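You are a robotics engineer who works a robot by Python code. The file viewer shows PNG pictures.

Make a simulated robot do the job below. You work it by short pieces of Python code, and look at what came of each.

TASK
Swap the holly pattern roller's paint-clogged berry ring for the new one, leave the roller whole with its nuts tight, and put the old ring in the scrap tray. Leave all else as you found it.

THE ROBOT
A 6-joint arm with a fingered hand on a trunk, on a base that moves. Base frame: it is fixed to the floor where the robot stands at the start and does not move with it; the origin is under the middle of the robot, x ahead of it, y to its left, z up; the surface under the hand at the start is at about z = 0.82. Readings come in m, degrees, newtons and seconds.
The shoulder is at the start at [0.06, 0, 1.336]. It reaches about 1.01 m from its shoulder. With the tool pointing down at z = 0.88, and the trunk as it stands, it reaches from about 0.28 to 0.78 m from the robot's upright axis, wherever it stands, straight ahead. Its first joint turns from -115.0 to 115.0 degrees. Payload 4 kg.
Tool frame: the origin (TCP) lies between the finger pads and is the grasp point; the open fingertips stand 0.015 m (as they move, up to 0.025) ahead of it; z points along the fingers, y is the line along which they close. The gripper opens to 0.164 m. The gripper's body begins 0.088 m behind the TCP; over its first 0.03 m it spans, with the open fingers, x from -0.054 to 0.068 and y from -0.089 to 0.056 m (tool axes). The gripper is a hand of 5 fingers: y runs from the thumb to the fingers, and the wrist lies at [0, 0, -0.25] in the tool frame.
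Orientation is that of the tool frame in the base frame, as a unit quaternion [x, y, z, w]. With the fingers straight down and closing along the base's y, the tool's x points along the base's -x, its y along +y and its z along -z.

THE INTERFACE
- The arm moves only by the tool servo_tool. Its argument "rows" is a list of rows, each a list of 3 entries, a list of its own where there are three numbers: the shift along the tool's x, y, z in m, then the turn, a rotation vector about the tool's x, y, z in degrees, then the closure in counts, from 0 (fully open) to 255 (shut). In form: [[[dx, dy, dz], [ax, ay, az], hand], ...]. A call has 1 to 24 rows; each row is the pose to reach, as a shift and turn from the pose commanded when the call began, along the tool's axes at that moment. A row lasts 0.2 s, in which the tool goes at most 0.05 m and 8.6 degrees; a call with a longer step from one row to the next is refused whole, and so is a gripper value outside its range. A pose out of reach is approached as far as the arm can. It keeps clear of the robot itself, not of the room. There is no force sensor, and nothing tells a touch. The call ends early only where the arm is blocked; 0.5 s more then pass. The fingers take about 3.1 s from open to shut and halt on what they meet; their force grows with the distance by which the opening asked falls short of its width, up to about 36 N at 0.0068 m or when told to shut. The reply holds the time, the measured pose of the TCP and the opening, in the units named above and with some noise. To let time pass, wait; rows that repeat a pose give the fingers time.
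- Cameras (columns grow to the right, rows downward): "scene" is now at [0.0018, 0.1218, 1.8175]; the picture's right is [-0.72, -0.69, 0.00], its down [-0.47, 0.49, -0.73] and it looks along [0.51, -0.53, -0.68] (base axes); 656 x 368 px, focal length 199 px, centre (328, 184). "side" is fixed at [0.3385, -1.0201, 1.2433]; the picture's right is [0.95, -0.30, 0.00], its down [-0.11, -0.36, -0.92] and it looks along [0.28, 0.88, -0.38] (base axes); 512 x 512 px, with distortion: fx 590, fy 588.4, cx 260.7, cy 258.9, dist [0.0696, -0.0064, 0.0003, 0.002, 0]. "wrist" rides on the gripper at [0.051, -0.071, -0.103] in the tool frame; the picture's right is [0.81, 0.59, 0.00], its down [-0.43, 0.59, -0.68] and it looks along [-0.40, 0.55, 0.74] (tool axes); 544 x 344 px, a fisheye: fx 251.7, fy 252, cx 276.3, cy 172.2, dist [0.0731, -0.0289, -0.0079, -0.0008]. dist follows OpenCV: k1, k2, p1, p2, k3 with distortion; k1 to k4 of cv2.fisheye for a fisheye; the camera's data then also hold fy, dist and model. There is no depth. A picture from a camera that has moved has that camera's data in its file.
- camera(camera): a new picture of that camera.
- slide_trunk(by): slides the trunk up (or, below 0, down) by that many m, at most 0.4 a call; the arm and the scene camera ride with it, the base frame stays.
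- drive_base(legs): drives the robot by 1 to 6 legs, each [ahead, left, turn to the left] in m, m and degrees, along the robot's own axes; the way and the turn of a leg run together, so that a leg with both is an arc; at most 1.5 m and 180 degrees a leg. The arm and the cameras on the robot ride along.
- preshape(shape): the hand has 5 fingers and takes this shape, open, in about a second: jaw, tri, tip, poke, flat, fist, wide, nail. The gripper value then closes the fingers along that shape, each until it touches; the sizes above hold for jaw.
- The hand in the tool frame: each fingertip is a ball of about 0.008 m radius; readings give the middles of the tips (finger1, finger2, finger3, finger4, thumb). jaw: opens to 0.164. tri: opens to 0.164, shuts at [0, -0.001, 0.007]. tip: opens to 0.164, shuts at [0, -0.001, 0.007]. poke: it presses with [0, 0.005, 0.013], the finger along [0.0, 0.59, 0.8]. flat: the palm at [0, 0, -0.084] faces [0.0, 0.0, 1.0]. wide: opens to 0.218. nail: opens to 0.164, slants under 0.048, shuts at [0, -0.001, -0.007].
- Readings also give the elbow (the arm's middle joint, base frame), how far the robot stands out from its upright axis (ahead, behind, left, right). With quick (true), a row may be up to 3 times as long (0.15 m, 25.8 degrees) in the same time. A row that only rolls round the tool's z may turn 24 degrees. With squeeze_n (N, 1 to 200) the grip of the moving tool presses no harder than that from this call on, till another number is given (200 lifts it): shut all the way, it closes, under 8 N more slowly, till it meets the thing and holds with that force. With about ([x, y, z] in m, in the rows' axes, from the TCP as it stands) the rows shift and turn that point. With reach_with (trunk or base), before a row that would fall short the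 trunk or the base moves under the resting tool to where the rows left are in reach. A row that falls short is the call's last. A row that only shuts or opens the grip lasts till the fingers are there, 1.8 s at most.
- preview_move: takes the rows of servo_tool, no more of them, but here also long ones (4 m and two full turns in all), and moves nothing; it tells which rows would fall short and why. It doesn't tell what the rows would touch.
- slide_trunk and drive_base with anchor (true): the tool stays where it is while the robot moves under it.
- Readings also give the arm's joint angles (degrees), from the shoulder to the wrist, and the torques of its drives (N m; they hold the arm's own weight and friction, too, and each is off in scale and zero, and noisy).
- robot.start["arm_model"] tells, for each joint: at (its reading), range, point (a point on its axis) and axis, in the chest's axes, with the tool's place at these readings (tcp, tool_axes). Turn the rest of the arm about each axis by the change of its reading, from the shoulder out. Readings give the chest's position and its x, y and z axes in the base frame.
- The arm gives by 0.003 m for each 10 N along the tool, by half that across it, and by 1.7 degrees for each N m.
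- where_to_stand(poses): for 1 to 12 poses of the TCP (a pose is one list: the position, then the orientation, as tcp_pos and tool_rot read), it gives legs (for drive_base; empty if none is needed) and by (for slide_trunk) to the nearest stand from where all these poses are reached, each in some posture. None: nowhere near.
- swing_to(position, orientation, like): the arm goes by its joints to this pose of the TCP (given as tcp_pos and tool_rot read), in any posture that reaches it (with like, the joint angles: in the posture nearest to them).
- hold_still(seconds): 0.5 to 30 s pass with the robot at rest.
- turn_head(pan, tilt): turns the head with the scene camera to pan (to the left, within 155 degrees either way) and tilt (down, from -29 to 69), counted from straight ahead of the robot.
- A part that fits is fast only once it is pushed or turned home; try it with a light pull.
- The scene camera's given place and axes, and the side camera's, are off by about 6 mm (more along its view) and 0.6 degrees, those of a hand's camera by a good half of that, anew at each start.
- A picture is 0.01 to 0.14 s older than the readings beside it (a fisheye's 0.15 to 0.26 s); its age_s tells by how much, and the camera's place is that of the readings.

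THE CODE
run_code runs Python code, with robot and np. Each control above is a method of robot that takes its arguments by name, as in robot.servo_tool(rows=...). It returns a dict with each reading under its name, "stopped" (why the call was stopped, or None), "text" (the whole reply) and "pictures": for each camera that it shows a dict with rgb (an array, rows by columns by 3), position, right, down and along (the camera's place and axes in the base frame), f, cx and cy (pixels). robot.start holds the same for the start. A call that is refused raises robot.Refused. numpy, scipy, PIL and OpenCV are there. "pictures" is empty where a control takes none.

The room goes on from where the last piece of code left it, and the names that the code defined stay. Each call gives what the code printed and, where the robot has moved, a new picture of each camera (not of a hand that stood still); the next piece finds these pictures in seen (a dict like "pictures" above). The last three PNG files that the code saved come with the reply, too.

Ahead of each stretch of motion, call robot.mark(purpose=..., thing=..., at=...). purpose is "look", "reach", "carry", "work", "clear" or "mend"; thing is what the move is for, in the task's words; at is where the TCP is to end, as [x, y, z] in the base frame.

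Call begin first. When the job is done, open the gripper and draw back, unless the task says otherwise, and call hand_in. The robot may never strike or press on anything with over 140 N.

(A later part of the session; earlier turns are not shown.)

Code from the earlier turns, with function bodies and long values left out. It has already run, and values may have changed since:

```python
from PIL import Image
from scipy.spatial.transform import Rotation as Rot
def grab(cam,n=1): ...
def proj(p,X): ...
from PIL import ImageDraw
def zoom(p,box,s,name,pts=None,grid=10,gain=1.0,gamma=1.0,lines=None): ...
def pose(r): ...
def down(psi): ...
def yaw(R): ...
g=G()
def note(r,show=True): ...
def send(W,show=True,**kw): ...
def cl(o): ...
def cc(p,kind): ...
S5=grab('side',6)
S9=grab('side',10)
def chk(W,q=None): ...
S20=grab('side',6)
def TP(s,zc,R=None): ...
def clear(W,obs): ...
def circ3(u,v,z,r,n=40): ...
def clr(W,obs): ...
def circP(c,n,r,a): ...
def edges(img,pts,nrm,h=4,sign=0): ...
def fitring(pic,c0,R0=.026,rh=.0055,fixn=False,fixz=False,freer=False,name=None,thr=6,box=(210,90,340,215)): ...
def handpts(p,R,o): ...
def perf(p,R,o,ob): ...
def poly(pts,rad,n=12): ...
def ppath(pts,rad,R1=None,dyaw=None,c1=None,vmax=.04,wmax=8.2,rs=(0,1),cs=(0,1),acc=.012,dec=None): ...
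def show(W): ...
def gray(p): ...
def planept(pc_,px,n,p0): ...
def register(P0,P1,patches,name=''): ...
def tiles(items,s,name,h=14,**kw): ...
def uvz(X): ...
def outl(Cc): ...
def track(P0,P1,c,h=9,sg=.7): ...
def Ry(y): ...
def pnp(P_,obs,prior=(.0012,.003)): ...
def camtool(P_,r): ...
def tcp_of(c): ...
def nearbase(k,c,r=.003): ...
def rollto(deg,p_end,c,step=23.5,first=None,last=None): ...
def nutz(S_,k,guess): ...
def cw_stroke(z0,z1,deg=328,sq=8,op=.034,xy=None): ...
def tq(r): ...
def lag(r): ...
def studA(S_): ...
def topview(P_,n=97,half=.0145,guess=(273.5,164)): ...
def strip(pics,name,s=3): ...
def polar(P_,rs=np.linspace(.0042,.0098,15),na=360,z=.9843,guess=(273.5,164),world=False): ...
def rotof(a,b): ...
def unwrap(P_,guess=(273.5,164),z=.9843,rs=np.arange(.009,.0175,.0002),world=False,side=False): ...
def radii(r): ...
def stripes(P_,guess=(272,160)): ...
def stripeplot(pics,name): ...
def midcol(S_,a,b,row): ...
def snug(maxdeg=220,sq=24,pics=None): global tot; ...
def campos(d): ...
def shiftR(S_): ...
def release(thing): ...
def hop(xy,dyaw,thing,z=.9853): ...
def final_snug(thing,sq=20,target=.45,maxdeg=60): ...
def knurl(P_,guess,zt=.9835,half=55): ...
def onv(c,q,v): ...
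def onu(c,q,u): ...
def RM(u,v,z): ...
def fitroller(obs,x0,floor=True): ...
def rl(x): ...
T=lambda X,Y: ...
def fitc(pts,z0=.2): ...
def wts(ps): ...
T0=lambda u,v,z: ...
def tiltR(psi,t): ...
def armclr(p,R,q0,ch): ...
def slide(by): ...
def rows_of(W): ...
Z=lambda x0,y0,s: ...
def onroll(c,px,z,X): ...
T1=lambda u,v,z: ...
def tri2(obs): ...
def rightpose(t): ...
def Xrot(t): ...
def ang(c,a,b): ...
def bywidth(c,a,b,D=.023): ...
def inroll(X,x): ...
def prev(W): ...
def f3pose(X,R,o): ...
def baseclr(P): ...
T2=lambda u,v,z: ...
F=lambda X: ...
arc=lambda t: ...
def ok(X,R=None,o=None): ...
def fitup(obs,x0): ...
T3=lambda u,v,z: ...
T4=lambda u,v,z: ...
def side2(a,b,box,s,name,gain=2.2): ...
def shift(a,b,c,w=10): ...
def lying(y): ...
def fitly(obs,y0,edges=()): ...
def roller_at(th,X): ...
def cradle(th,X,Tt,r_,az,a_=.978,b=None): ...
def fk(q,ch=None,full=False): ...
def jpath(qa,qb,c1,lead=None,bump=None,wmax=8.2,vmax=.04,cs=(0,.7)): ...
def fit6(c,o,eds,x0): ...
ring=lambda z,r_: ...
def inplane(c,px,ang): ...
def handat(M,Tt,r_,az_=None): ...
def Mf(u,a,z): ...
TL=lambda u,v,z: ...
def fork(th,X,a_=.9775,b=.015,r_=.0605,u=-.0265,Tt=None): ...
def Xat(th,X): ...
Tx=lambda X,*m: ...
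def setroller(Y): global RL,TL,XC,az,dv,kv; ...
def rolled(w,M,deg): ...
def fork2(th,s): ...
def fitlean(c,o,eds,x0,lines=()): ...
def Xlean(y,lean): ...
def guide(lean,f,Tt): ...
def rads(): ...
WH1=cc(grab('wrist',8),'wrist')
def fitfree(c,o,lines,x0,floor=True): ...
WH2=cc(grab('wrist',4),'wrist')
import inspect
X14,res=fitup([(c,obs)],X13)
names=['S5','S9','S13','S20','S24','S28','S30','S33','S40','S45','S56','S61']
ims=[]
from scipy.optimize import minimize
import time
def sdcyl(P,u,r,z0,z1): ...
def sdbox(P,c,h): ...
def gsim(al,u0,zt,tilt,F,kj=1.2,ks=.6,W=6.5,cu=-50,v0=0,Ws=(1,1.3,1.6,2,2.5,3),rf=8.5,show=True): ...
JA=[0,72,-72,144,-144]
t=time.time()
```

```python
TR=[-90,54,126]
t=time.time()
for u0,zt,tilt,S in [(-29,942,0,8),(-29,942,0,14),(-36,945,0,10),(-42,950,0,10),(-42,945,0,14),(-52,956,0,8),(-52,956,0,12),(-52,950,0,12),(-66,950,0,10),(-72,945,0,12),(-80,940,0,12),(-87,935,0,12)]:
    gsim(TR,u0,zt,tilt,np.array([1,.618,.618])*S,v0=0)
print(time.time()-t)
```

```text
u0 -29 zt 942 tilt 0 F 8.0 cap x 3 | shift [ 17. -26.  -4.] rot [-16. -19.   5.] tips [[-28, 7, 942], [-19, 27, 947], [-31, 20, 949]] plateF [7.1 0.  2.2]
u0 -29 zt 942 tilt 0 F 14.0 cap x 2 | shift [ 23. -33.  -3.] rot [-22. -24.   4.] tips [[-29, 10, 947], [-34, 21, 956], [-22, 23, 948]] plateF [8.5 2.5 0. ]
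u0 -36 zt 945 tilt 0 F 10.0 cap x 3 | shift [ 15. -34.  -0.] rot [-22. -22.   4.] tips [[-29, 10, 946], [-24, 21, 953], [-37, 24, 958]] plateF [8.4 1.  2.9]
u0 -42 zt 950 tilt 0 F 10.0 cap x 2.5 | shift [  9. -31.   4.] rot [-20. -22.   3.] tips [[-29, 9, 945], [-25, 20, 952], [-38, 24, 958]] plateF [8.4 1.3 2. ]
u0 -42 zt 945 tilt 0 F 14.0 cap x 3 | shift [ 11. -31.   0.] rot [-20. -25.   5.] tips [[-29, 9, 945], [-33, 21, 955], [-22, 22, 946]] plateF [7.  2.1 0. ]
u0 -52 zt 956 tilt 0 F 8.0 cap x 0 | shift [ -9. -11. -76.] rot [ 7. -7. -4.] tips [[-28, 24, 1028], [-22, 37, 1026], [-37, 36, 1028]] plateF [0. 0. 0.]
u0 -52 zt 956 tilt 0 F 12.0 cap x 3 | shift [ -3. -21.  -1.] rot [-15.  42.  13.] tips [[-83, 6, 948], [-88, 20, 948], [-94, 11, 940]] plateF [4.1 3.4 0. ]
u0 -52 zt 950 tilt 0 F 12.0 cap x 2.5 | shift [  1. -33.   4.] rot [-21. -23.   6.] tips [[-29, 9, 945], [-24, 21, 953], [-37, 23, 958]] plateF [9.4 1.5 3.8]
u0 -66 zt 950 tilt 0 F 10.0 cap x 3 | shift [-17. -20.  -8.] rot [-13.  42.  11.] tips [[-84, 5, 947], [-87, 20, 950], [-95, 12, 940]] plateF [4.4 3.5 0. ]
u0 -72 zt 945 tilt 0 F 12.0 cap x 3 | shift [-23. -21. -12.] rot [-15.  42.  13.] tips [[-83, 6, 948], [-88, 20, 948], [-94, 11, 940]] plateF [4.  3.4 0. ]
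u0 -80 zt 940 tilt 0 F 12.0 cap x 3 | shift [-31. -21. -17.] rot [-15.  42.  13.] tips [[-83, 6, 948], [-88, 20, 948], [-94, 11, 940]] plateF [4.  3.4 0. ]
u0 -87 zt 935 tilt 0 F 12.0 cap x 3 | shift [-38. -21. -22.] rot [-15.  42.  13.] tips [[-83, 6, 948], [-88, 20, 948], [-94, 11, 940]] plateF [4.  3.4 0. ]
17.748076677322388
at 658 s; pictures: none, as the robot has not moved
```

```python
import os;print(os.cpu_count())
t=time.time()
for kj,ks in ((1.2,.6),(2.8,.6),(1.2,1.2)):
    print('kj',kj,'ks',ks)
    for a in [(-33,942,0,4),(-33,942,0,6),(-33,942,0,9),(-33,942,12,6),(-33,942,22,6),(-28,942,12,6)]:
        gsim(JA,*a,v0=.7,kj=kj,ks=ks)
print(time.time()-t)
```

```text
2
kj 1.2 ks 0.6
u0 -33 zt 942 tilt 0 F 4.0 cap x 0 | shift [-25.  15. -75.] rot [ 10. -28. -20.] tips [[55, 33, 974], [41, 39, 979], [45, 24, 982], [31, 31, 986], [34, 16, 989]] plateF [0. 0. 0. 0. 0.]
u0 -33 zt 942 tilt 0 F 6.0 cap x 1.3 | shift [-1.  0. -9.] rot [ -1. -11.  -6.] tips [[28, 9, 938], [-26, 8, 945], [-27, -7, 944], [-28, 21, 949], [-30, -19, 949]] plateF [0.  3.5 5.  4.  1.4]
u0 -33 zt 942 tilt 0 F 9.0 cap x 2 | shift [ 25.  28. -13.] rot [ 21. -43.  27.] tips [[-15, -12, 956], [-24, 0, 956], [-28, -15, 950], [-27, 14, 950], [-21, -26, 958]] plateF [4.1 5.4 4.1 8.2 5.4]
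u0 -33 zt 942 tilt 12 F 6.0 cap x 1.3 | shift [-4.  2. -8.] rot [ -2.  -6. -11.] tips [[25, 16, 933], [-27, 7, 946], [-26, -9, 945], [-26, 21, 948], [-32, -20, 952]] plateF [0.  5.2 7.9 5.7 3.9]
u0 -33 zt 942 tilt 22 F 6.0 cap x 1.3 | shift [ 11. -25. -13.] rot [-22. -27. -30.] tips [[-19, 26, 948], [-28, 15, 952], [-25, 1, 956], [-27, 25, 961], [-28, -19, 954]] plateF [0.  2.8 6.2 4.7 8.7]
u0 -28 zt 942 tilt 12 F 6.0 cap x 1 | shift [-13. -21. -58.] rot [-29. -43. -50.] tips [[41, 31, 960], [30, 39, 962], [29, 24, 960], [31, 30, 973], [34, 11, 966]] plateF [0. 0. 0. 0. 0.]
kj 2.8 ks 0.6
u0 -33 zt 942 tilt 0 F 4.0 cap x 0 | shift [-22. -11. -76.] rot [ 11. -21. -16.] tips [[31, 52, 988], [21, 63, 988], [27, 38, 993], [16, 50, 993], [12, 36, 998]] plateF [0. 0. 0. 0. 0.]
u0 -33 zt 942 tilt 0 F 6.0 cap x 0 | shift [-22.  -1. -75.] rot [ -8. -33. -11.] tips [[58, 6, 971], [43, 5, 972], [52, -7, 973], [50, 4, 984], [39, -7, 981]] plateF [0. 0. 0. 0. 0.]
u0 -33 zt 942 tilt 0 F 9.0 cap x 1.6 | shift [-8.  1. -6.] rot [-0. -2. -1.] tips [[32, 2, 945], [-28, 8, 944], [-28, -8, 943], [-27, 20, 949], [-27, -20, 950]] plateF [0.  4.6 4.6 1.8 1.7]
u0 -33 zt 942 tilt 12 F 6.0 cap x 0 | shift [-37.  -1. -75.] rot [ -3. -18. -11.] tips [[51, 13, 987], [40, 21, 993], [40, 6, 993], [29, 14, 999], [29, -1, 1000]] plateF [0. 0. 0. 0. 0.]
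u0 -33 zt 942 tilt 22 F 6.0 cap x 1 | shift [ 26. -30. -67.] rot [-14. -21. -16.] tips [[-15, 8, 1003], [-24, 16, 1012], [-16, -7, 1003], [-34, 9, 1021], [-25, 1, 1012]] plateF [0. 0. 0. 0. 0.]
u0 -28 zt 942 tilt 12 F 6.0 cap x 0 | shift [-29.   1. -75.] rot [ -4. -25.  -9.] tips [[59, 6, 976], [48, 14, 984], [48, -1, 984], [38, 7, 991], [38, -8, 992]] plateF [0. 0. 0. 0. 0.]
kj 1.2 ks 1.2
u0 -33 zt 942 tilt 0 F 4.0 cap x 0 | shift [  1.  -9. -76.] rot [ 16. -28.  13.] tips [[30, 29, 986], [32, 43, 982], [27, 15, 991], [19, 40, 990], [17, 26, 995]] plateF [0. 0. 0. 0. 0.]
u0 -33 zt 942 tilt 0 F 6.0 cap x 1.6 | shift [-1.  9. -8.] rot [  7. -12.   2.] tips [[30, -5, 937], [-25, 4, 945], [-24, -12, 945], [-31, 16, 946], [-35, -22, 951]] plateF [0.  5.9 2.5 6.3 6.6]
u0 -33 zt 942 tilt 0 F 9.0 cap x 1.6 | shift [-2. -7. -3.] rot [ -6. -10.  -1.] tips [[27, 6, 934], [-25, 9, 937], [-25, -2, 944], [-29, 19, 945], [-29, -13, 939]] plateF [0.  0.  6.7 7.7 2.7]
u0 -33 zt 942 tilt 12 F 6.0 cap x 1 | shift [-24.  28. -63.] rot [ 30. -41.  45.] tips [[44, -41, 961], [41, -27, 966], [36, -39, 974], [39, -7, 970], [33, -25, 978]] plateF [0. 0. 0. 0. 0.]
u0 -33 zt 942 tilt 22 F 6.0 cap x 1.3 | shift [  0. -15. -11.] rot [-10.  -6. -15.] tips [[8, 29, 934], [-29, 15, 951], [-26, -11, 948], [-39, 23, 959], [-47, -23, 960]] plateF [ 0.   2.3  7.4 11.   8.8]
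u0 -28 zt 942 tilt 12 F 6.0 cap x 1.6 | shift [-4.  1. -4.] rot [ 1. -2.  0.] tips [[30, -1, 934], [-25, 7, 944], [-25, -8, 944], [-33, 19, 948], [-34, -19, 948]] plateF [0.  1.8 1.4 6.7 6.6]
59.205493450164795
at 658 s; pictures: none, as the robot has not moved
```

```python
t=time.time()
for kj,ks in ((1.2,.4),(2.8,.6),(6,.6),(1.2,1.2),(2.8,1.2)):
    print('kj',kj,'ks',ks)
    for u0,zt,S,v0 in [(-29,942,9,3),(-29,942,14,3),(-29,942,22,3),(-87,935,9,0),(-87,935,14,0),(-87,935,22,0)]:
        gsim(TR,u0,zt,0,np.array([1,.618,.618])*S,v0=v0,kj=kj,ks=ks)
print(time.time()-t)
```

```text
kj 1.2 ks 0.4
u0 -29 zt 942 tilt 0 F 9.0 cap x 3 | shift [ 26. -27.  -4.] rot [-19. -23.   6.] tips [[-28, 8, 944], [-29, 20, 952], [-41, 24, 959]] plateF [7.3 2.  1.8]
u0 -29 zt 942 tilt 0 F 14.0 cap x 2 | shift [ 21. -29.  -1.] rot [-20. -22.   4.] tips [[-29, 12, 943], [-34, 23, 953], [-21, 25, 947]] plateF [6.2 0.  0. ]
u0 -29 zt 942 tilt 0 F 22.0 cap x 3 | shift [ 22. -31.  -2.] rot [-22. -23.   3.] tips [[-30, 13, 945], [-35, 22, 956], [-21, 24, 949]] plateF [7.4 1.3 0. ]
u0 -87 zt 935 tilt 0 F 9.0 cap x 2.5 | shift [-38. -20. -22.] rot [-14.  42.  13.] tips [[-83, 5, 948], [-87, 20, 949], [-95, 12, 940]] plateF [4.1 3.2 0. ]
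u0 -87 zt 935 tilt 0 F 14.0 cap x 3 | shift [-44.  -5. -27.] rot [-2. 45. -1.] tips [[-90, -2, 945], [-96, 12, 942], [-87, 10, 954]] plateF [3.5 3.5 0. ]
u0 -87 zt 935 tilt 0 F 22.0 cap x 3 | shift [-41.  -0. -19.] rot [ 11.  46. -26.] tips [[-91, -1, 933], [-83, 2, 945], [-87, 15, 941]] plateF [3.2 3.2 0. ]
kj 2.8 ks 0.6
u0 -29 zt 942 tilt 0 F 9.0 cap x 1.6 | shift [ 22. -10. -18.] rot [ -3. -21.  -7.] tips [[-28, -18, 954], [-27, 18, 955], [-39, 24, 960]] plateF [8.1 6.  2.8]
u0 -29 zt 942 tilt 0 F 14.0 cap x 3 | shift [ 28. -34.   3.] rot [-21. -23.  12.] tips [[-27, 16, 940], [-28, 21, 954], [-37, 25, 945]] plateF [6.6 1.1 0. ]
u0 -29 zt 942 tilt 0 F 22.0 cap x 3 | shift [ 19. -33.   2.] rot [-21. -19.   6.] tips [[-29, 17, 942], [-35, 25, 953], [-21, 26, 947]] plateF [6.9 0.  0. ]
u0 -87 zt 935 tilt 0 F 9.0 cap x 2.5 | shift [-37. -19. -23.] rot [-12.  42.   9.] tips [[-84, 5, 947], [-87, 20, 950], [-95, 12, 940]] plateF [4.2 3.4 0. ]
u0 -87 zt 935 tilt 0 F 14.0 cap x 3 | shift [-37. -22. -22.] rot [-16.  42.  14.] tips [[-82, 7, 949], [-89, 21, 948], [-94, 11, 940]] plateF [4.2 3.3 0. ]
u0 -87 zt 935 tilt 0 F 22.0 cap x 3 | shift [-33. -24. -21.] rot [-19.  38.  16.] tips [[-81, 9, 950], [-91, 21, 947], [-93, 10, 940]] plateF [4.8 3.2 0. ]
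kj 6 ks 0.6
u0 -29 zt 942 tilt 0 F 9.0 cap x 1.3 | shift [ 26. -12. -19.] rot [ -3. -24.  -5.] tips [[-28, -19, 955], [-28, 18, 956], [-38, 25, 964]] plateF [9.  7.  2.6]
u0 -29 zt 942 tilt 0 F 14.0 cap x 1.6 | shift [ 26. -10. -18.] rot [ -3. -25.  -8.] tips [[-28, -18, 954], [-27, 17, 955], [-38, 23, 960]] plateF [11.1  9.1  4. ]
u0 -29 zt 942 tilt 0 F 22.0 cap x 1.6 | shift [ 28. -26. -12.] rot [-20. -49. -37.] tips [[-24, 6, 958], [-28, 18, 955], [-19, 29, 951]] plateF [18.9  1.7  0. ]
u0 -87 zt 935 tilt 0 F 9.0 cap x 2.5 | shift [-37. -19. -23.] rot [-12.  42.   9.] tips [[-84, 5, 947], [-87, 20, 950], [-95, 13, 940]] plateF [4.2 3.4 0. ]
u0 -87 zt 935 tilt 0 F 14.0 cap x 3 | shift [-37. -22. -22.] rot [-16.  42.  14.] tips [[-82, 7, 949], [-89, 21, 948], [-94, 11, 940]] plateF [4.3 3.3 0. ]
u0 -87 zt 935 tilt 0 F 22.0 cap x 3 | shift [-33. -24. -21.] rot [-19.  38.  16.] tips [[-81, 9, 950], [-91, 21, 947], [-93, 10, 940]] plateF [4.7 3.  0. ]
kj 1.2 ks 1.2
u0 -29 zt 942 tilt 0 F 9.0 cap x 1.6 | shift [ 19. -32.  -1.] rot [-21. -21.   2.] tips [[-30, 13, 944], [-22, 25, 948], [-34, 23, 954]] plateF [7.2 0.  0.3]
u0 -29 zt 942 tilt 0 F 14.0 cap x 3 | shift [ 17. -23.  -2.] rot [-15. -20.   5.] tips [[-28, 7, 943], [-29, 18, 952], [-29, 20, 939]] plateF [6.7 3.4 0. ]
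u0 -29 zt 942 tilt 0 F 22.0 cap x 3 | shift [ 16. -28.  -1.] rot [-18. -21.   2.] tips [[-31, 15, 940], [-29, 19, 953], [-21, 24, 943]] plateF [6.3 2.3 0. ]
u0 -87 zt 935 tilt 0 F 9.0 cap x 2.5 | shift [-38. -15. -23.] rot [-6. 42. -2.] tips [[-88, 3, 943], [-86, 18, 949], [-97, 15, 940]] plateF [4.1 3.2 0. ]
u0 -87 zt 935 tilt 0 F 14.0 cap x 3 | shift [-42. -10. -22.] rot [  3.  45. -15.] tips [[-89, 3, 936], [-88, 11, 947], [-96, 16, 937]] plateF [3.5 3.4 0. ]
u0 -87 zt 935 tilt 0 F 22.0 cap x 3 | shift [-39.  -6. -21.] rot [ -0.  39. -11.] tips [[-91, -1, 942], [-82, 7, 937], [-85, 9, 950]] plateF [4.6 3.2 0. ]
kj 2.8 ks 1.2
u0 -29 zt 942 tilt 0 F 9.0 cap x 1 | shift [ 15. -14. -20.] rot [ -3. -17.   6.] tips [[-28, -19, 955], [-15, 22, 958], [-29, 20, 956]] plateF [9.6 4.6 7.5]
u0 -29 zt 942 tilt 0 F 14.0 cap x 3 | shift [ 16. -26.  -1.] rot [-17. -17.   7.] tips [[-28, 7, 943], [-29, 20, 952], [-29, 20, 939]] plateF [7.3 3.7 0. ]
u0 -29 zt 942 tilt 0 F 22.0 cap x 3 | shift [ 15. -31.   1.] rot [-19. -17.   5.] tips [[-30, 16, 940], [-29, 20, 953], [-22, 26, 943]] plateF [6.8 2.4 0. ]
u0 -87 zt 935 tilt 0 F 9.0 cap x 2.5 | shift [-38. -15. -23.] rot [-6. 42. -2.] tips [[-87, 4, 943], [-86, 18, 949], [-97, 15, 940]] plateF [4.1 3.3 0. ]
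u0 -87 zt 935 tilt 0 F 14.0 cap x 3 | shift [-37. -19. -23.] rot [-11.  42.   8.] tips [[-83, 6, 945], [-86, 20, 950], [-95, 13, 942]] plateF [3.9 3.  0. ]
u0 -87 zt 935 tilt 0 F 22.0 cap x 3 | shift [-44. -13. -20.] rot [  2.  44. -19.] tips [[-89, 7, 933], [-81, 8, 944], [-93, 15, 945]] plateF [4.  2.8 0. ]
44.8031485080719
at 658 s; pictures: none, as the robot has not moved
```

```python
src=inspect.getsource(gsim).replace("Rh=Rot.from_euler('y',tilt,degrees=True).as_matrix()","Rh=Rot.from_rotvec(np.radians(tilt if np.ndim(tilt) else [0,tilt,0])).as_matrix()").replace("y[6:6+n]=82","y[6:6+n]=r0").replace("rf=8.5,","rf=8.5,r0=60,")
exec(src);GS=src
t=time.time()
for kj,ks in ((1.2,.6),(2.8,.6),(2.8,1.2)):
    print('kj',kj,'ks',ks)
    for rx,ry in [(15,0),(22,0),(30,0),(22,15),(22,25),(22,35),(30,25),(-20,0),(-20,25)]:
        gsim(TR,-30,944,(rx,ry,0),np.array([1,.618,.618])*15,v0=4,kj=kj,ks=ks)
print(time.time()-t)
```

```text
kj 1.2 ks 0.6
u0 -30 zt 944 tilt (15, 0, 0) F 15.0 cap x 1.3 | shift [ 21. -32. -17.] rot [-20. -38. -15.] tips [[-19, 15, 956], [-20, 24, 967], [-8, 25, 959]] plateF [9.5 3.6 0.2]
u0 -30 zt 944 tilt (22, 0, 0) F 15.0 cap x 3 | shift [  8. -28. -19.] rot [-18. -26. -24.] tips [[-25, 17, 957], [-10, 22, 956], [-18, 25, 967]] plateF [12.3  2.4  0.3]
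u0 -30 zt 944 tilt (30, 0, 0) F 15.0 cap x 2 | shift [  2. -24. -21.] rot [-13. -19. -19.] tips [[-24, 20, 957], [-9, 23, 957], [-16, 25, 968]] plateF [12.2  1.7  0. ]
u0 -30 zt 944 tilt (22, 15, 0) F 15.0 cap x 1.3 | shift [ 29. -40. -16.] rot [-17. -32.   5.] tips [[-16, 22, 956], [-14, 25, 970], [-27, 24, 966]] plateF [9.9 0.  4.5]
u0 -30 zt 944 tilt (22, 25, 0) F 15.0 cap x 3 | shift [ 30. -40. -18.] rot [-15. -31.   3.] tips [[-19, 26, 957], [-16, 29, 971], [-28, 24, 970]] plateF [9.9 0.  3.4]
u0 -30 zt 944 tilt (22, 35, 0) F 15.0 cap x 2 | shift [ 35. -29. -25.] rot [-11. -34.   8.] tips [[-17, 19, 957], [-15, 24, 972], [-23, 13, 976]] plateF [11.3  2.   1.9]
u0 -30 zt 944 tilt (30, 25, 0) F 15.0 cap x 1.6 | shift [ 14. -22. -23.] rot [ -7. -23.  -3.] tips [[-20, 18, 957], [-20, 24, 971], [-9, 27, 962]] plateF [9.8 2.  0. ]
u0 -30 zt 944 tilt (-20, 0, 0) F 15.0 cap x 3 | shift [17.  5. -7.] rot [ -8. -21. -16.] tips [[-30, -12, 943], [-29, 1, 949], [-26, 11, 940]] plateF [6.2 4.3 1. ]
u0 -30 zt 944 tilt (-20, 25, 0) F 15.0 cap x 3 | shift [ 12.  18. -11.] rot [  5. -11.   8.] tips [[-29, -17, 949], [-33, -4, 956], [-28, -2, 943]] plateF [ 7.6  6.6 12. ]
kj 2.8 ks 0.6
u0 -30 zt 944 tilt (15, 0, 0) F 15.0 cap x 1.3 | shift [ 17. -34. -16.] rot [-22. -35. -15.] tips [[-20, 15, 957], [-21, 24, 969], [-9, 25, 961]] plateF [13.4  3.2  0. ]
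u0 -30 zt 944 tilt (22, 0, 0) F 15.0 cap x 1.6 | shift [ 12. -31. -19.] rot [-18. -29. -14.] tips [[-20, 17, 958], [-21, 24, 970], [-9, 26, 963]] plateF [14.   2.5  0. ]
u0 -30 zt 944 tilt (30, 0, 0) F 15.0 cap x 1.6 | shift [ -3. -25. -20.] rot [-14. -15. -19.] tips [[-24, 20, 958], [-9, 24, 959], [-17, 25, 970]] plateF [15.5  2.3  0.2]
u0 -30 zt 944 tilt (22, 15, 0) F 15.0 cap x 1.3 | shift [ 25. -39. -17.] rot [-18. -30.  -2.] tips [[-18, 22, 958], [-18, 24, 972], [-30, 24, 966]] plateF [13.6  0.   4.4]
u0 -30 zt 944 tilt (22, 25, 0) F 15.0 cap x 3 | shift [ 31. -38. -20.] rot [-15. -32.   6.] tips [[-17, 23, 958], [-12, 25, 972], [-26, 24, 970]] plateF [14.2  0.   5. ]
u0 -30 zt 944 tilt (22, 35, 0) F 15.0 cap x 1.6 | shift [ 21. -24. -23.] rot [ -8. -28.  -1.] tips [[-20, 17, 958], [-20, 24, 972], [-11, 27, 961]] plateF [14.   3.1  0. ]
u0 -30 zt 944 tilt (30, 25, 0) F 15.0 cap x 1.6 | shift [ 19. -22. -25.] rot [ -7. -27.  -2.] tips [[-19, 18, 957], [-19, 24, 972], [-8, 27, 962]] plateF [13.6  1.6  0. ]
u0 -30 zt 944 tilt (-20, 0, 0) F 15.0 cap x 2 | shift [20. -6. -9.] rot [-17. -28. -35.] tips [[-30, -16, 951], [-28, 6, 947], [-26, 20, 945]] plateF [11.7  3.3  6.9]
u0 -30 zt 944 tilt (-20, 25, 0) F 15.0 cap x 2.5 | shift [ 16.   7. -17.] rot [ -2. -19.  11.] tips [[-27, -16, 951], [-25, -2, 957], [-28, 16, 952]] plateF [ 7.7 11.2  6.4]
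kj 2.8 ks 1.2
u0 -30 zt 944 tilt (15, 0, 0) F 15.0 cap x 1.3 | shift [ 21. -20.  -4.] rot [ -7. -21.   7.] tips [[-28, 12, 943], [-32, 25, 943], [-27, 21, 954]] plateF [6.8 0.  4.6]
u0 -30 zt 944 tilt (22, 0, 0) F 15.0 cap x 1.3 | shift [ 15. -35. -16.] rot [-17. -31. -14.] tips [[-24, 20, 958], [-15, 30, 954], [-14, 25, 966]] plateF [14.   0.   1.7]
u0 -30 zt 944 tilt (30, 0, 0) F 15.0 cap x 2.5 | shift [  9. -25. -23.] rot [-12. -25. -18.] tips [[-23, 21, 958], [-9, 24, 959], [-18, 24, 971]] plateF [13.9  1.3  1.6]
u0 -30 zt 944 tilt (22, 15, 0) F 15.0 cap x 1.6 | shift [ 10. -30. -19.] rot [-16. -25. -10.] tips [[-21, 16, 958], [-9, 22, 958], [-18, 25, 969]] plateF [14.6  4.3  2. ]
u0 -30 zt 944 tilt (22, 25, 0) F 15.0 cap x 1.3 | shift [ 10. -29. -20.] rot [-14. -22.  -6.] tips [[-22, 16, 958], [-10, 22, 958], [-19, 25, 969]] plateF [14.2  4.3  2.5]
u0 -30 zt 944 tilt (22, 35, 0) F 15.0 cap x 1.3 | shift [ 19. -25. -23.] rot [ -8. -28.  -3.] tips [[-23, 20, 957], [-9, 23, 959], [-18, 25, 970]] plateF [13.   3.5  1.4]
u0 -30 zt 944 tilt (30, 25, 0) F 15.0 cap x 1.6 | shift [ 13. -23. -25.] rot [ -7. -25.  -7.] tips [[-22, 21, 958], [-9, 23, 959], [-17, 24, 970]] plateF [13.5  2.1  1.5]
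u0 -30 zt 944 tilt (-20, 0, 0) F 15.0 cap x 2 | shift [ 33.  11. -16.] rot [  1. -37.  20.] tips [[-27, -16, 950], [-23, -3, 957], [-29, 16, 954]] plateF [10.8  9.1  7.5]
u0 -30 zt 944 tilt (-20, 25, 0) F 15.0 cap x 2.5 | shift [ 12.   7. -17.] rot [ -1. -17.  14.] tips [[-27, -16, 951], [-23, -2, 957], [-29, 17, 955]] plateF [10.8  9.1 11. ]
43.05674624443054
at 658 s; pictures: none, as the robot has not moved
```

```python
t=time.time()
TW=[-98,46,118]
for kj,ks,rf in ((1.2,.6,8.5),(2.8,.6,9.5),(2.8,1.2,8.5),(1.2,1.2,9.5)):
    print('kj',kj,'ks',ks,'rf',rf)
    for rx,ry,S in [(0,0,16),(-10,0,16),(-20,0,16),(-10,20,16),(0,0,26)]:
        gsim(TW,-90,935,(rx,ry,0),np.array([1,.618,.618])*S,v0=0,kj=kj,ks=ks,rf=rf,r0=48)
print(time.time()-t)
```

```text
kj 1.2 ks 0.6 rf 8.5
u0 -90 zt 935 tilt (0, 0, 0) F 16.0 cap x 3 | shift [-43. -20. -21.] rot [-13.  42.   8.] tips [[-82, 7, 949], [-89, 20, 947], [-93, 10, 939]] plateF [3.9 2.8 0. ]
u0 -90 zt 935 tilt (-10, 0, 0) F 16.0 cap x 3 | shift [-45.  -1. -19.] rot [ 10.  46. -29.] tips [[-90, -3, 934], [-83, 1, 946], [-88, 12, 939]] plateF [3.  3.3 0. ]
u0 -90 zt 935 tilt (-20, 0, 0) F 16.0 cap x 3 | shift [-44.   6. -24.] rot [ 12.  46. -31.] tips [[-94, -11, 937], [-88, -4, 948], [-86, 9, 944]] plateF [2.4 3.4 0. ]
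u0 -90 zt 935 tilt (-10, 20, 0) F 16.0 cap x 3 | shift [-35. -18. -25.] rot [-20.  42.  22.] tips [[-84, 0, 946], [-97, 23, 947], [-94, 10, 944]] plateF [4.8 3.5 0.4]
u0 -90 zt 935 tilt (0, 0, 0) F 26.0 cap x 3 | shift [-42. -21. -20.] rot [-14.  41.   8.] tips [[-81, 9, 949], [-91, 20, 944], [-91, 7, 939]] plateF [4.1 3.1 0. ]
kj 2.8 ks 0.6 rf 9.5
u0 -90 zt 935 tilt (0, 0, 0) F 16.0 cap x 3 | shift [-47.  -4. -25.] rot [ 1. 45. -9.] tips [[-88, -1, 943], [-94, 12, 940], [-86, 10, 952]] plateF [3.2 3.2 0. ]
u0 -90 zt 935 tilt (-10, 0, 0) F 16.0 cap x 3 | shift [-45. -15. -18.] rot [-11.  46.   2.] tips [[-83, 2, 945], [-90, 15, 941], [-89, 5, 932]] plateF [3.4 3.7 0. ]
u0 -90 zt 935 tilt (-20, 0, 0) F 16.0 cap x 3 | shift [-51.   2. -25.] rot [ -1.  49. -10.] tips [[-90, -10, 944], [-91, 4, 938], [-84, 2, 951]] plateF [4.  3.2 0. ]
u0 -90 zt 935 tilt (-10, 20, 0) F 16.0 cap x 3 | shift [-34. -10. -25.] rot [-11.  41.  12.] tips [[-86, -2, 941], [-99, 17, 938], [-92, 9, 947]] plateF [4.1 3.  1.2]
u0 -90 zt 935 tilt (0, 0, 0) F 26.0 cap x 3 | shift [-46.  -8. -24.] rot [-1. 45. -4.] tips [[-83, 5, 941], [-95, 13, 939], [-89, 10, 953]] plateF [2.6 1.6 1.4]
kj 2.8 ks 1.2 rf 8.5
u0 -90 zt 935 tilt (0, 0, 0) F 16.0 cap x 3 | shift [-41. -21. -22.] rot [-11.  41.   4.] tips [[-82, 7, 946], [-87, 20, 950], [-95, 12, 942]] plateF [3.8 3.2 0. ]
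u0 -90 zt 935 tilt (-10, 0, 0) F 16.0 cap x 3 | shift [-46.  -4. -20.] rot [  7.  45. -25.] tips [[-89, -2, 934], [-84, 4, 946], [-92, 12, 937]] plateF [3.1 3.4 0. ]
u0 -90 zt 935 tilt (-20, 0, 0) F 16.0 cap x 3 | shift [-46.  -1. -20.] rot [  6.  47. -25.] tips [[-90, -7, 935], [-86, 0, 947], [-88, 8, 936]] plateF [2.8 3.9 0. ]
u0 -90 zt 935 tilt (-10, 20, 0) F 16.0 cap x 3 | shift [-41.  -8. -24.] rot [-7. 45.  3.] tips [[-89, -2, 939], [-94, 11, 937], [-92, 7, 949]] plateF [4.1 2.4 0.9]
u0 -90 zt 935 tilt (0, 0, 0) F 26.0 cap x 3 | shift [-41. -17. -20.] rot [-9. 42.  2.] tips [[-81, 10, 946], [-94, 17, 943], [-90, 7, 934]] plateF [3.6 3.4 0. ]
kj 1.2 ks 1.2 rf 9.5
u0 -90 zt 935 tilt (0, 0, 0) F 16.0 cap x 3 | shift [-43.  -7. -25.] rot [-1. 42. -6.] tips [[-87, 0, 942], [-94, 13, 939], [-90, 10, 952]] plateF [4.  3.1 0. ]
u0 -90 zt 935 tilt (-10, 0, 0) F 16.0 cap x 3 | shift [-46.  -4. -18.] rot [  7.  46. -25.] tips [[-88, -2, 933], [-84, 4, 945], [-90, 12, 935]] plateF [2.9 3.4 0. ]
u0 -90 zt 935 tilt (-20, 0, 0) F 16.0 cap x 3 | shift [-45.  -1. -19.] rot [  5.  46. -24.] tips [[-89, -7, 934], [-90, 1, 946], [-83, 6, 936]] plateF [3.1 3.8 0. ]
u0 -90 zt 935 tilt (-10, 20, 0) F 16.0 cap x 3 | shift [-41.   2. -18.] rot [  7.  47. -19.] tips [[-92, -7, 931], [-90, 0, 942], [-85, 5, 931]] plateF [2.9 3.2 0. ]
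u0 -90 zt 935 tilt (0, 0, 0) F 26.0 cap x 3 | shift [-41. -11. -23.] rot [-3. 41. -3.] tips [[-82, 7, 940], [-95, 14, 939], [-90, 9, 951]] plateF [3.5 2.5 0.7]
29.42039203643799
at 658 s; pictures: none, as the robot has not moved
```

```python
def fingerpts(r,phi,zt=7.):
    "mm, tool frame"
    d=np.array([np.cos(np.radians(phi)),np.sin(np.radians(phi)),0]);ez=np.array([0,0,1.])
    if r>93:
        t=d*r+ez*zt;b=d*46-ez*88;return np.linspace(t,b,30)
    sg=np.radians(np.interp(r,[0,10,24,45,65,95],[50,44,35,20,5,-14]))
    t=d*r+ez*zt;a=t+22*(d*np.sin(sg)-ez*np.cos(sg));k=a+34*(d*np.sin(sg-.12)-ez*np.cos(sg-.12));b=d*46-ez*88
    return np.r_[np.linspace(t,a,10),np.linspace(a,k,10),np.linspace(k,b,10)]
def rollsd(P,hdl=-4):
    Q=P-[-112,0,898];a=np.radians(hdl);ax=np.array([-np.cos(a),np.sin(a),0]);s=np.clip(Q@ax,0,130);dh=np.linalg.norm(Q-s[:,None]*ax,axis=1)-11.5
    D=dict(plate=sdbox(P,[-56,0,966],[75,16.5,2]),rings=sdcyl(P,0,26.7,840,951),inker=sdcyl(P,-52,22.5,840,953),post=sdcyl(P,-112,12.5,830,964),block=sdbox(P,[-121,0,898],[21,15,11]),handle=dh,nA=sdcyl(P,-112,12.5,968,984),nB=sdcyl(P,-52,12.5,968,984),nC=sdcyl(P,0,12.5,968,984))
    return {k:v.min() for k,v in D.items()}
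def toroll(Pw,X):
    P=Rot.from_rotvec(X[3:]).inv().apply(Pw-X[:3]);return np.c_[P[:,0],-P[:,1],P[:,2]+.826]*1000
def clr(p,R,r,X,idle=(118,-11)):
    out=[]
    for nm,ph,rr,zt in (('f1',342,idle[0],idle[1]),('f2',54,r,7),('f3',126,r,7),('f4',198,idle[0],idle[1]),('th',270,r,7)):
        d=rollsd(toroll(p+R.apply(fingerpts(rr,ph,zt)/1000),X));k=min(d,key=d.get);out.append('%s %s %.0f'%(nm,k,d[k]-9))
    return out
az=np.degrees(X14[5]);print(inroll(g.p,X14),yaw(g.R))
pw=Tx(X14,-.090,0,.942);Rw=down(az-8)
print(pw)
p1=Tx(X14,-.045,0,.944)
Wp=ppath([p1,pw],.02,R1=Rw,c1=cl(.080),vmax=.02,rs=(0,.55),cs=(.25,1))
g_c=g.c
for p,R,c_ in [(g.p,g.R,0)]+Wp: 
    r_=(164*(1-c_/255))/2+8;print(inroll(p,X14),'%.0f r %.0f'%(yaw(R),r_),clr(p,R,r_,X14))
for r_ in (40,30,22,15,10): print(r_,clr(pw,Rw,r_,X14,(118,-11) if r_>20 else (94,5)))
chk(Wp)
```

```text
[-34.2   1.7 930.9] 72.5800056091779
[ 0.4774 -0.1875  0.1155]
[-34.2   1.7 930.9] 73 r 90 ['f1 plate 26', 'f2 plate 18', 'f3 nC 38', 'f4 nC 14', 'th nC 40']
[-38.8   1.1 935.4] 67 r 83 ['f1 nA 20', 'f2 plate 23', 'f3 rings 37', 'f4 nC 15', 'th rings 45']
[-46.9   0.4 940.3] 60 r 82 ['f1 nA 13', 'f2 plate 31', 'f3 rings 33', 'f4 nC 14', 'th nB 44']
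[-53.2   0.2 942.2] 54 r 77 ['f1 nA 11', 'f2 plate 34', 'f3 rings 26', 'f4 nC 14', 'th nB 44']
[-59.7   0.  943.1] 49 r 72 ['f1 nA 12', 'f2 plate 35', 'f3 rings 20', 'f4 nC 15', 'th inker 41']
[-66.2   0.  943.1] 46 r 67 ['f1 nA 16', 'f2 plate 34', 'f3 rings 16', 'f4 nC 16', 'th inker 39']
[-72.8  -0.  942.8] 46 r 62 ['f1 nA 20', 'f2 plate 31', 'f3 rings 18', 'f4 nC 16', 'th inker 36']
[-79.3  -0.  942.5] 46 r 56 ['f1 nA 24', 'f2 plate 29', 'f3 inker 11', 'f4 nC 16', 'th inker 34']
[-85.9  -0.  942.2] 46 r 51 ['f1 nA 28', 'f2 post 24', 'f3 inker 5', 'f4 rings 16', 'th plate 32']
[-90.  -0. 942.] 46 r 48 ['f1 nA 31', 'f2 post 21', 'f3 inker 3', 'f4 rings 16', 'th post 28']
40 ['f1 nA 31', 'f2 post 14', 'f3 inker -1', 'f4 rings 16', 'th post 21']
30 ['f1 nA 31', 'f2 post 6', 'f3 inker -4', 'f4 rings 16', 'th post 13']
22 ['f1 nA 31', 'f2 post 1', 'f3 inker -4', 'f4 rings 16', 'th post 7']
15 ['f1 nA 23', 'f2 post -2', 'f3 inker -4', 'f4 rings 4', 'th post 3']
10 ['f1 nA 23', 'f2 post -2', 'f3 inker -4', 'f4 rings 4', 'th post 1']
rows 9 q min [ -20.   53.    0.   82.    0.   37. -152.] max [ -17.   57.    0.   90.    0.   41. -133.] end [ -17.   53.    0.   90.    0.   37. -135.]
at 658 s; pictures: none, as the robot has not moved
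```

```python
robot.mark(purpose="mend",thing="holly pattern roller",at=[float(v) for v in pw])
r=robot.preshape(shape='tri');g.c=0;note(r)
Wp=ppath([p1,pw],.02,R1=Rw,c1=cl(.088),vmax=.02,rs=(0,.55),cs=(.2,1))
r=send(Wp)
WI0=grab('wrist',3);c=cc(WI0,'wrist')
zoom(WI0,(0,0,544,344),2.4,'/tmp/w.png',grid=50,gamma=.7,lines=[proj(c,L) for L in rl(X14)])
```

```text
t 659.4 stop None tcp [ 0.5107 -0.1431  0.1032] err mm [-0.5  0.  -1.2] rot err [-0.1  0.1  0.2] yaw 72.8 open 0.1633
  q [-20.8, 57.9, 0.0, 81.1, 0.0, 40.8, -157.2] tq [0.8, -24.44, 1.64, -9.65, 0.2, -0.05, -0.35] chest z 0.4799
  tips [[110.8, -36.0, -9.0], [53.0, 73.5, 6.2], [-52.6, 72.5, 6.0], [-111.2, -36.9, -9.2], [0.3, -90.1, 6.6]]
t 661.8 stop None tcp [ 0.477  -0.1884  0.1165] err mm [-0.4 -0.9  1. ] rot err [-0.2  0.2  0. ] yaw 46.4 open 0.0908
  q [-16.8, 52.3, 0.0, 90.4, -0.1, 37.3, -134.7] tq [0.34, -22.47, 1.82, -9.38, 0.09, 0.07, -0.34] chest z 0.4799
  tips [[113.3, -37.1, -10.6], [31.0, 42.7, 5.7], [-31.0, 42.5, 7.3], [-111.2, -36.9, -9.2], [-0.4, -53.8, 7.3]]
at 662 s; pictures: scene, wrist, side, w.png
```

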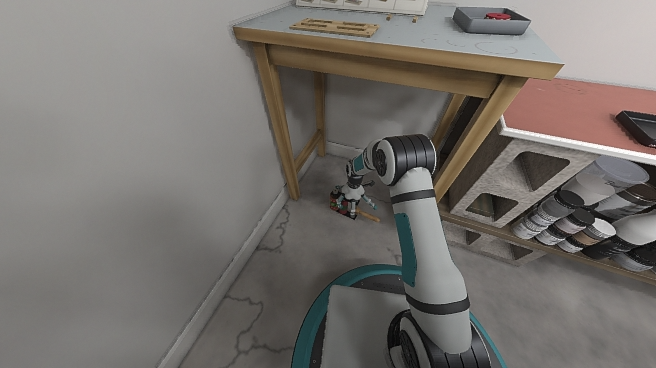

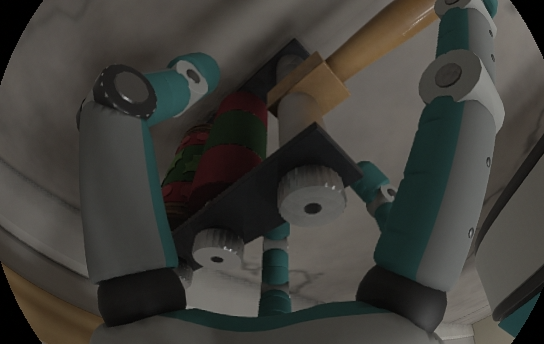

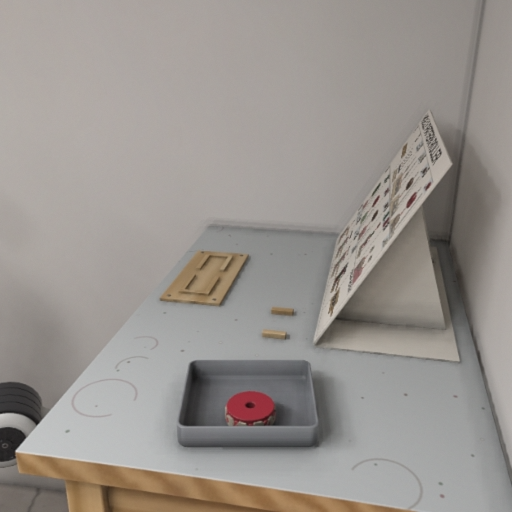

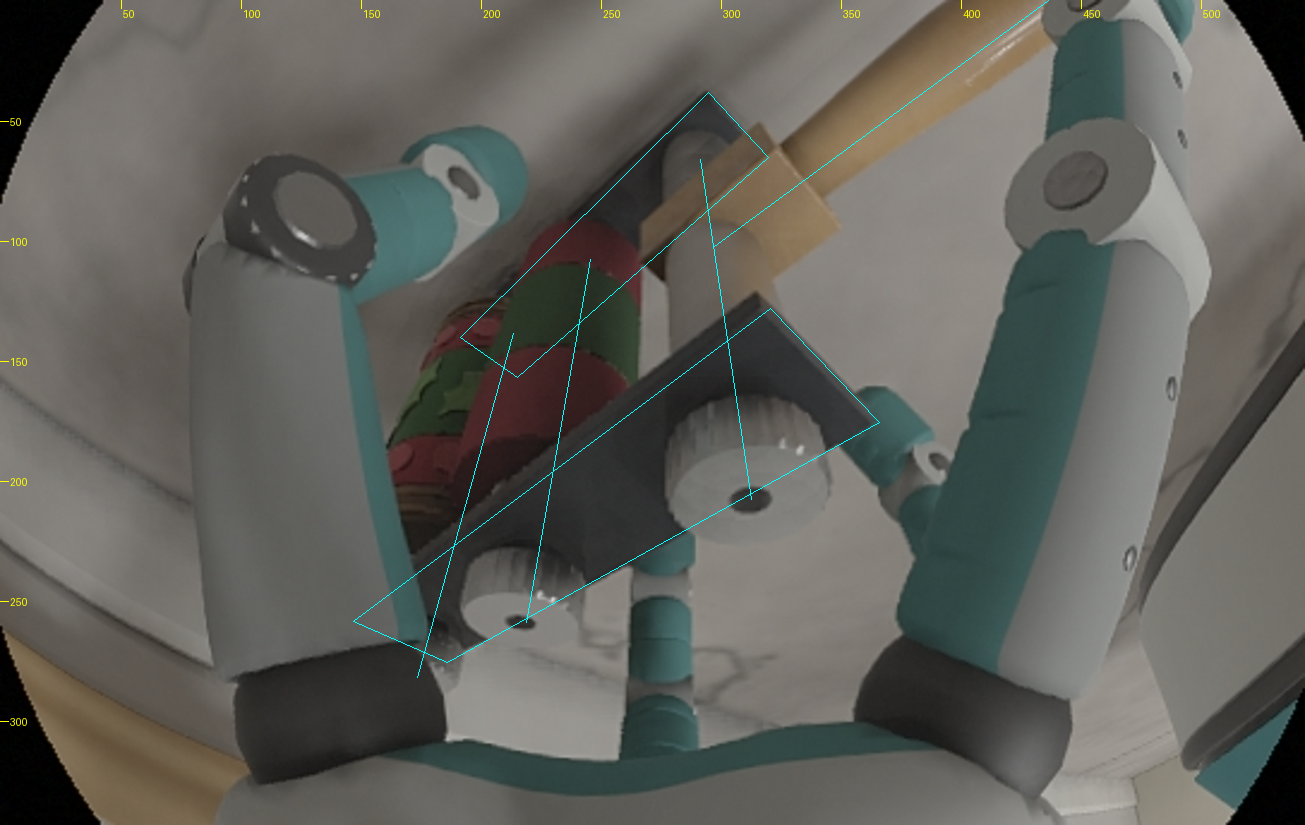

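```python
r=send([(g.p,g.R,255)]*2,squeeze_n=5)
print(rads())
WI1=r['pictures']['wrist'] if r['pictures'] else grab('wrist');c=cc(WI1,'wrist')
zoom(WI1,(0,0,544,344),2.4,'/tmp/w.png',grid=50,gamma=.7,lines=[proj(c,L) for L in rl(X14)])
p,R=pose(r);print(np.round(toroll(p+R.apply(np.array(r['fingertips'])),X14),1))
```

```text
t 665.5 stop None tcp [ 0.4763 -0.1881  0.1145] err mm [-1.1 -0.6 -1. ] rot err [0.1 0.3 0.3] yaw 46.7 open 0.0017
  q [-16.7, 52.5, 0.0, 90.3, 0.3, 37.4, -135.4] tq [0.93, -25.66, 1.73, -10.31, -0.1, -0.11, -0.22] chest z 0.4798
  tips [[107.3, -34.9, -6.0], [7.2, 8.1, 5.9], [-4.7, 5.8, 6.1], [-103.6, -34.3, -2.9], [-0.4, -6.0, 5.5]]
[112.8  10.8   7.5 109.1   6. ]
[[-202.1   19.6  947. ]
 [ -97.2   -9.6  935.1]
 [ -85.7   -5.7  934.9]
 [   6.9   47.4  943.5]
 [ -91.5    5.4  935.4]]
at 666 s; pictures: scene, wrist, side, w.png
```

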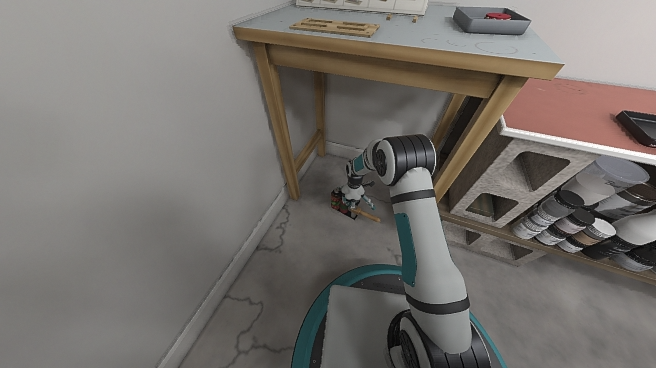

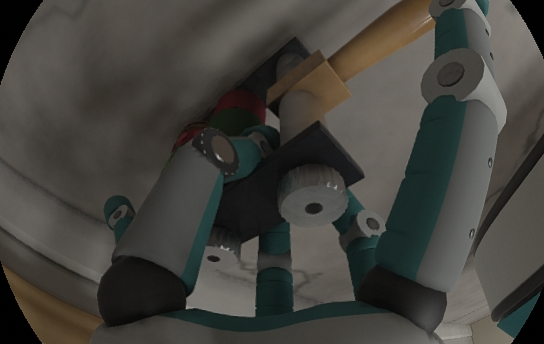

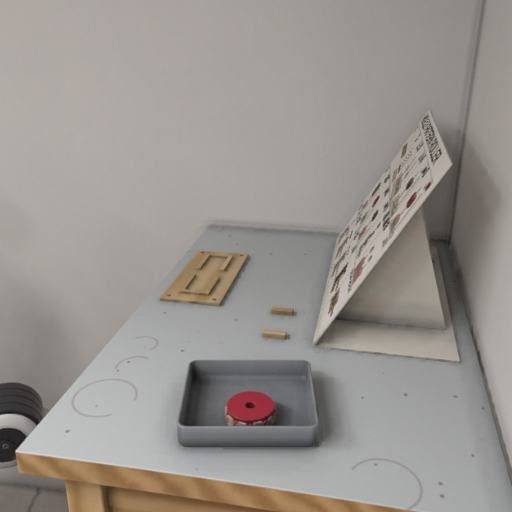

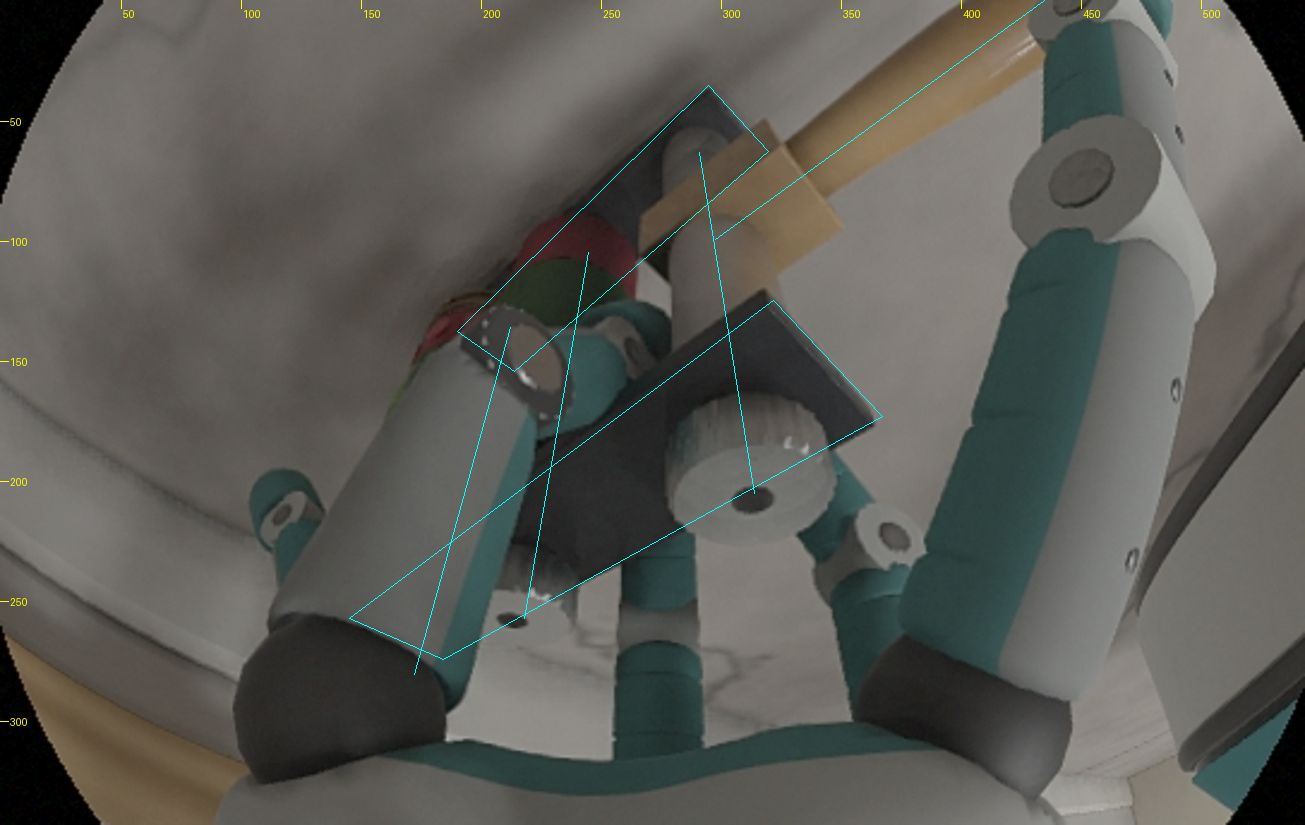

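```python
def arcpt(th,X,f=None):
    f=np.clip(th/15,0,1) if f is None else f
    hu,hz=-.109+.003*f,.109+.009*f;a=np.radians(th)
    return Tx(X,.019+hu*np.cos(a)+hz*np.sin(a),0,.826-hu*np.sin(a)+hz*np.cos(a)+.007)
robot.mark(purpose="mend",thing="holly pattern roller",at=[float(v) for v in arcpt(16,X14)])
W=[(g.p,g.R,255)]+[(arcpt(th,X14),g.R,255) for th in (1,3,5.5,8,10.5,13,15,16)]
r=send(W,squeeze_n=16)
print(rads())
def rollpitch(th,X):
    R=Rot.from_rotvec(X[3:])*Rot.from_euler('y',th,degrees=True);pv=Tx(X,.019,0,.826);return np.r_[pv-R.apply(RM(.019,0,.826)),R.as_rotvec()]
WI2=grab('wrist');c=cc(WI2,'wrist')
zoom(WI2,(0,0,544,344),2.4,'/tmp/w.png',grid=50,gamma=.7,lines=[proj(c,L) for L in rl(rollpitch(16,X14))])
```

```text
t 667.8 stop None tcp [ 0.4998 -0.1547  0.146 ] err mm [-0.7  0.6 -3.2] rot err [-0.   0.4  0.1] yaw 46.5 open 0.0
  q [-19.7, 51.7, 0.0, 85.7, 0.2, 42.8, -132.1] tq [0.25, -28.23, 1.6, -11.94, 0.15, -0.09, -0.37] chest z 0.4798
  tips [[89.2, -28.5, 4.4], [6.0, -5.3, -1.5], [-1.6, 11.7, 9.7], [-88.9, -29.0, 4.8], [0.4, 8.7, -3.2]]
[93.6  8.  11.8 93.5  8.7]
at 668 s; pictures: scene, wrist, side, w.png
```

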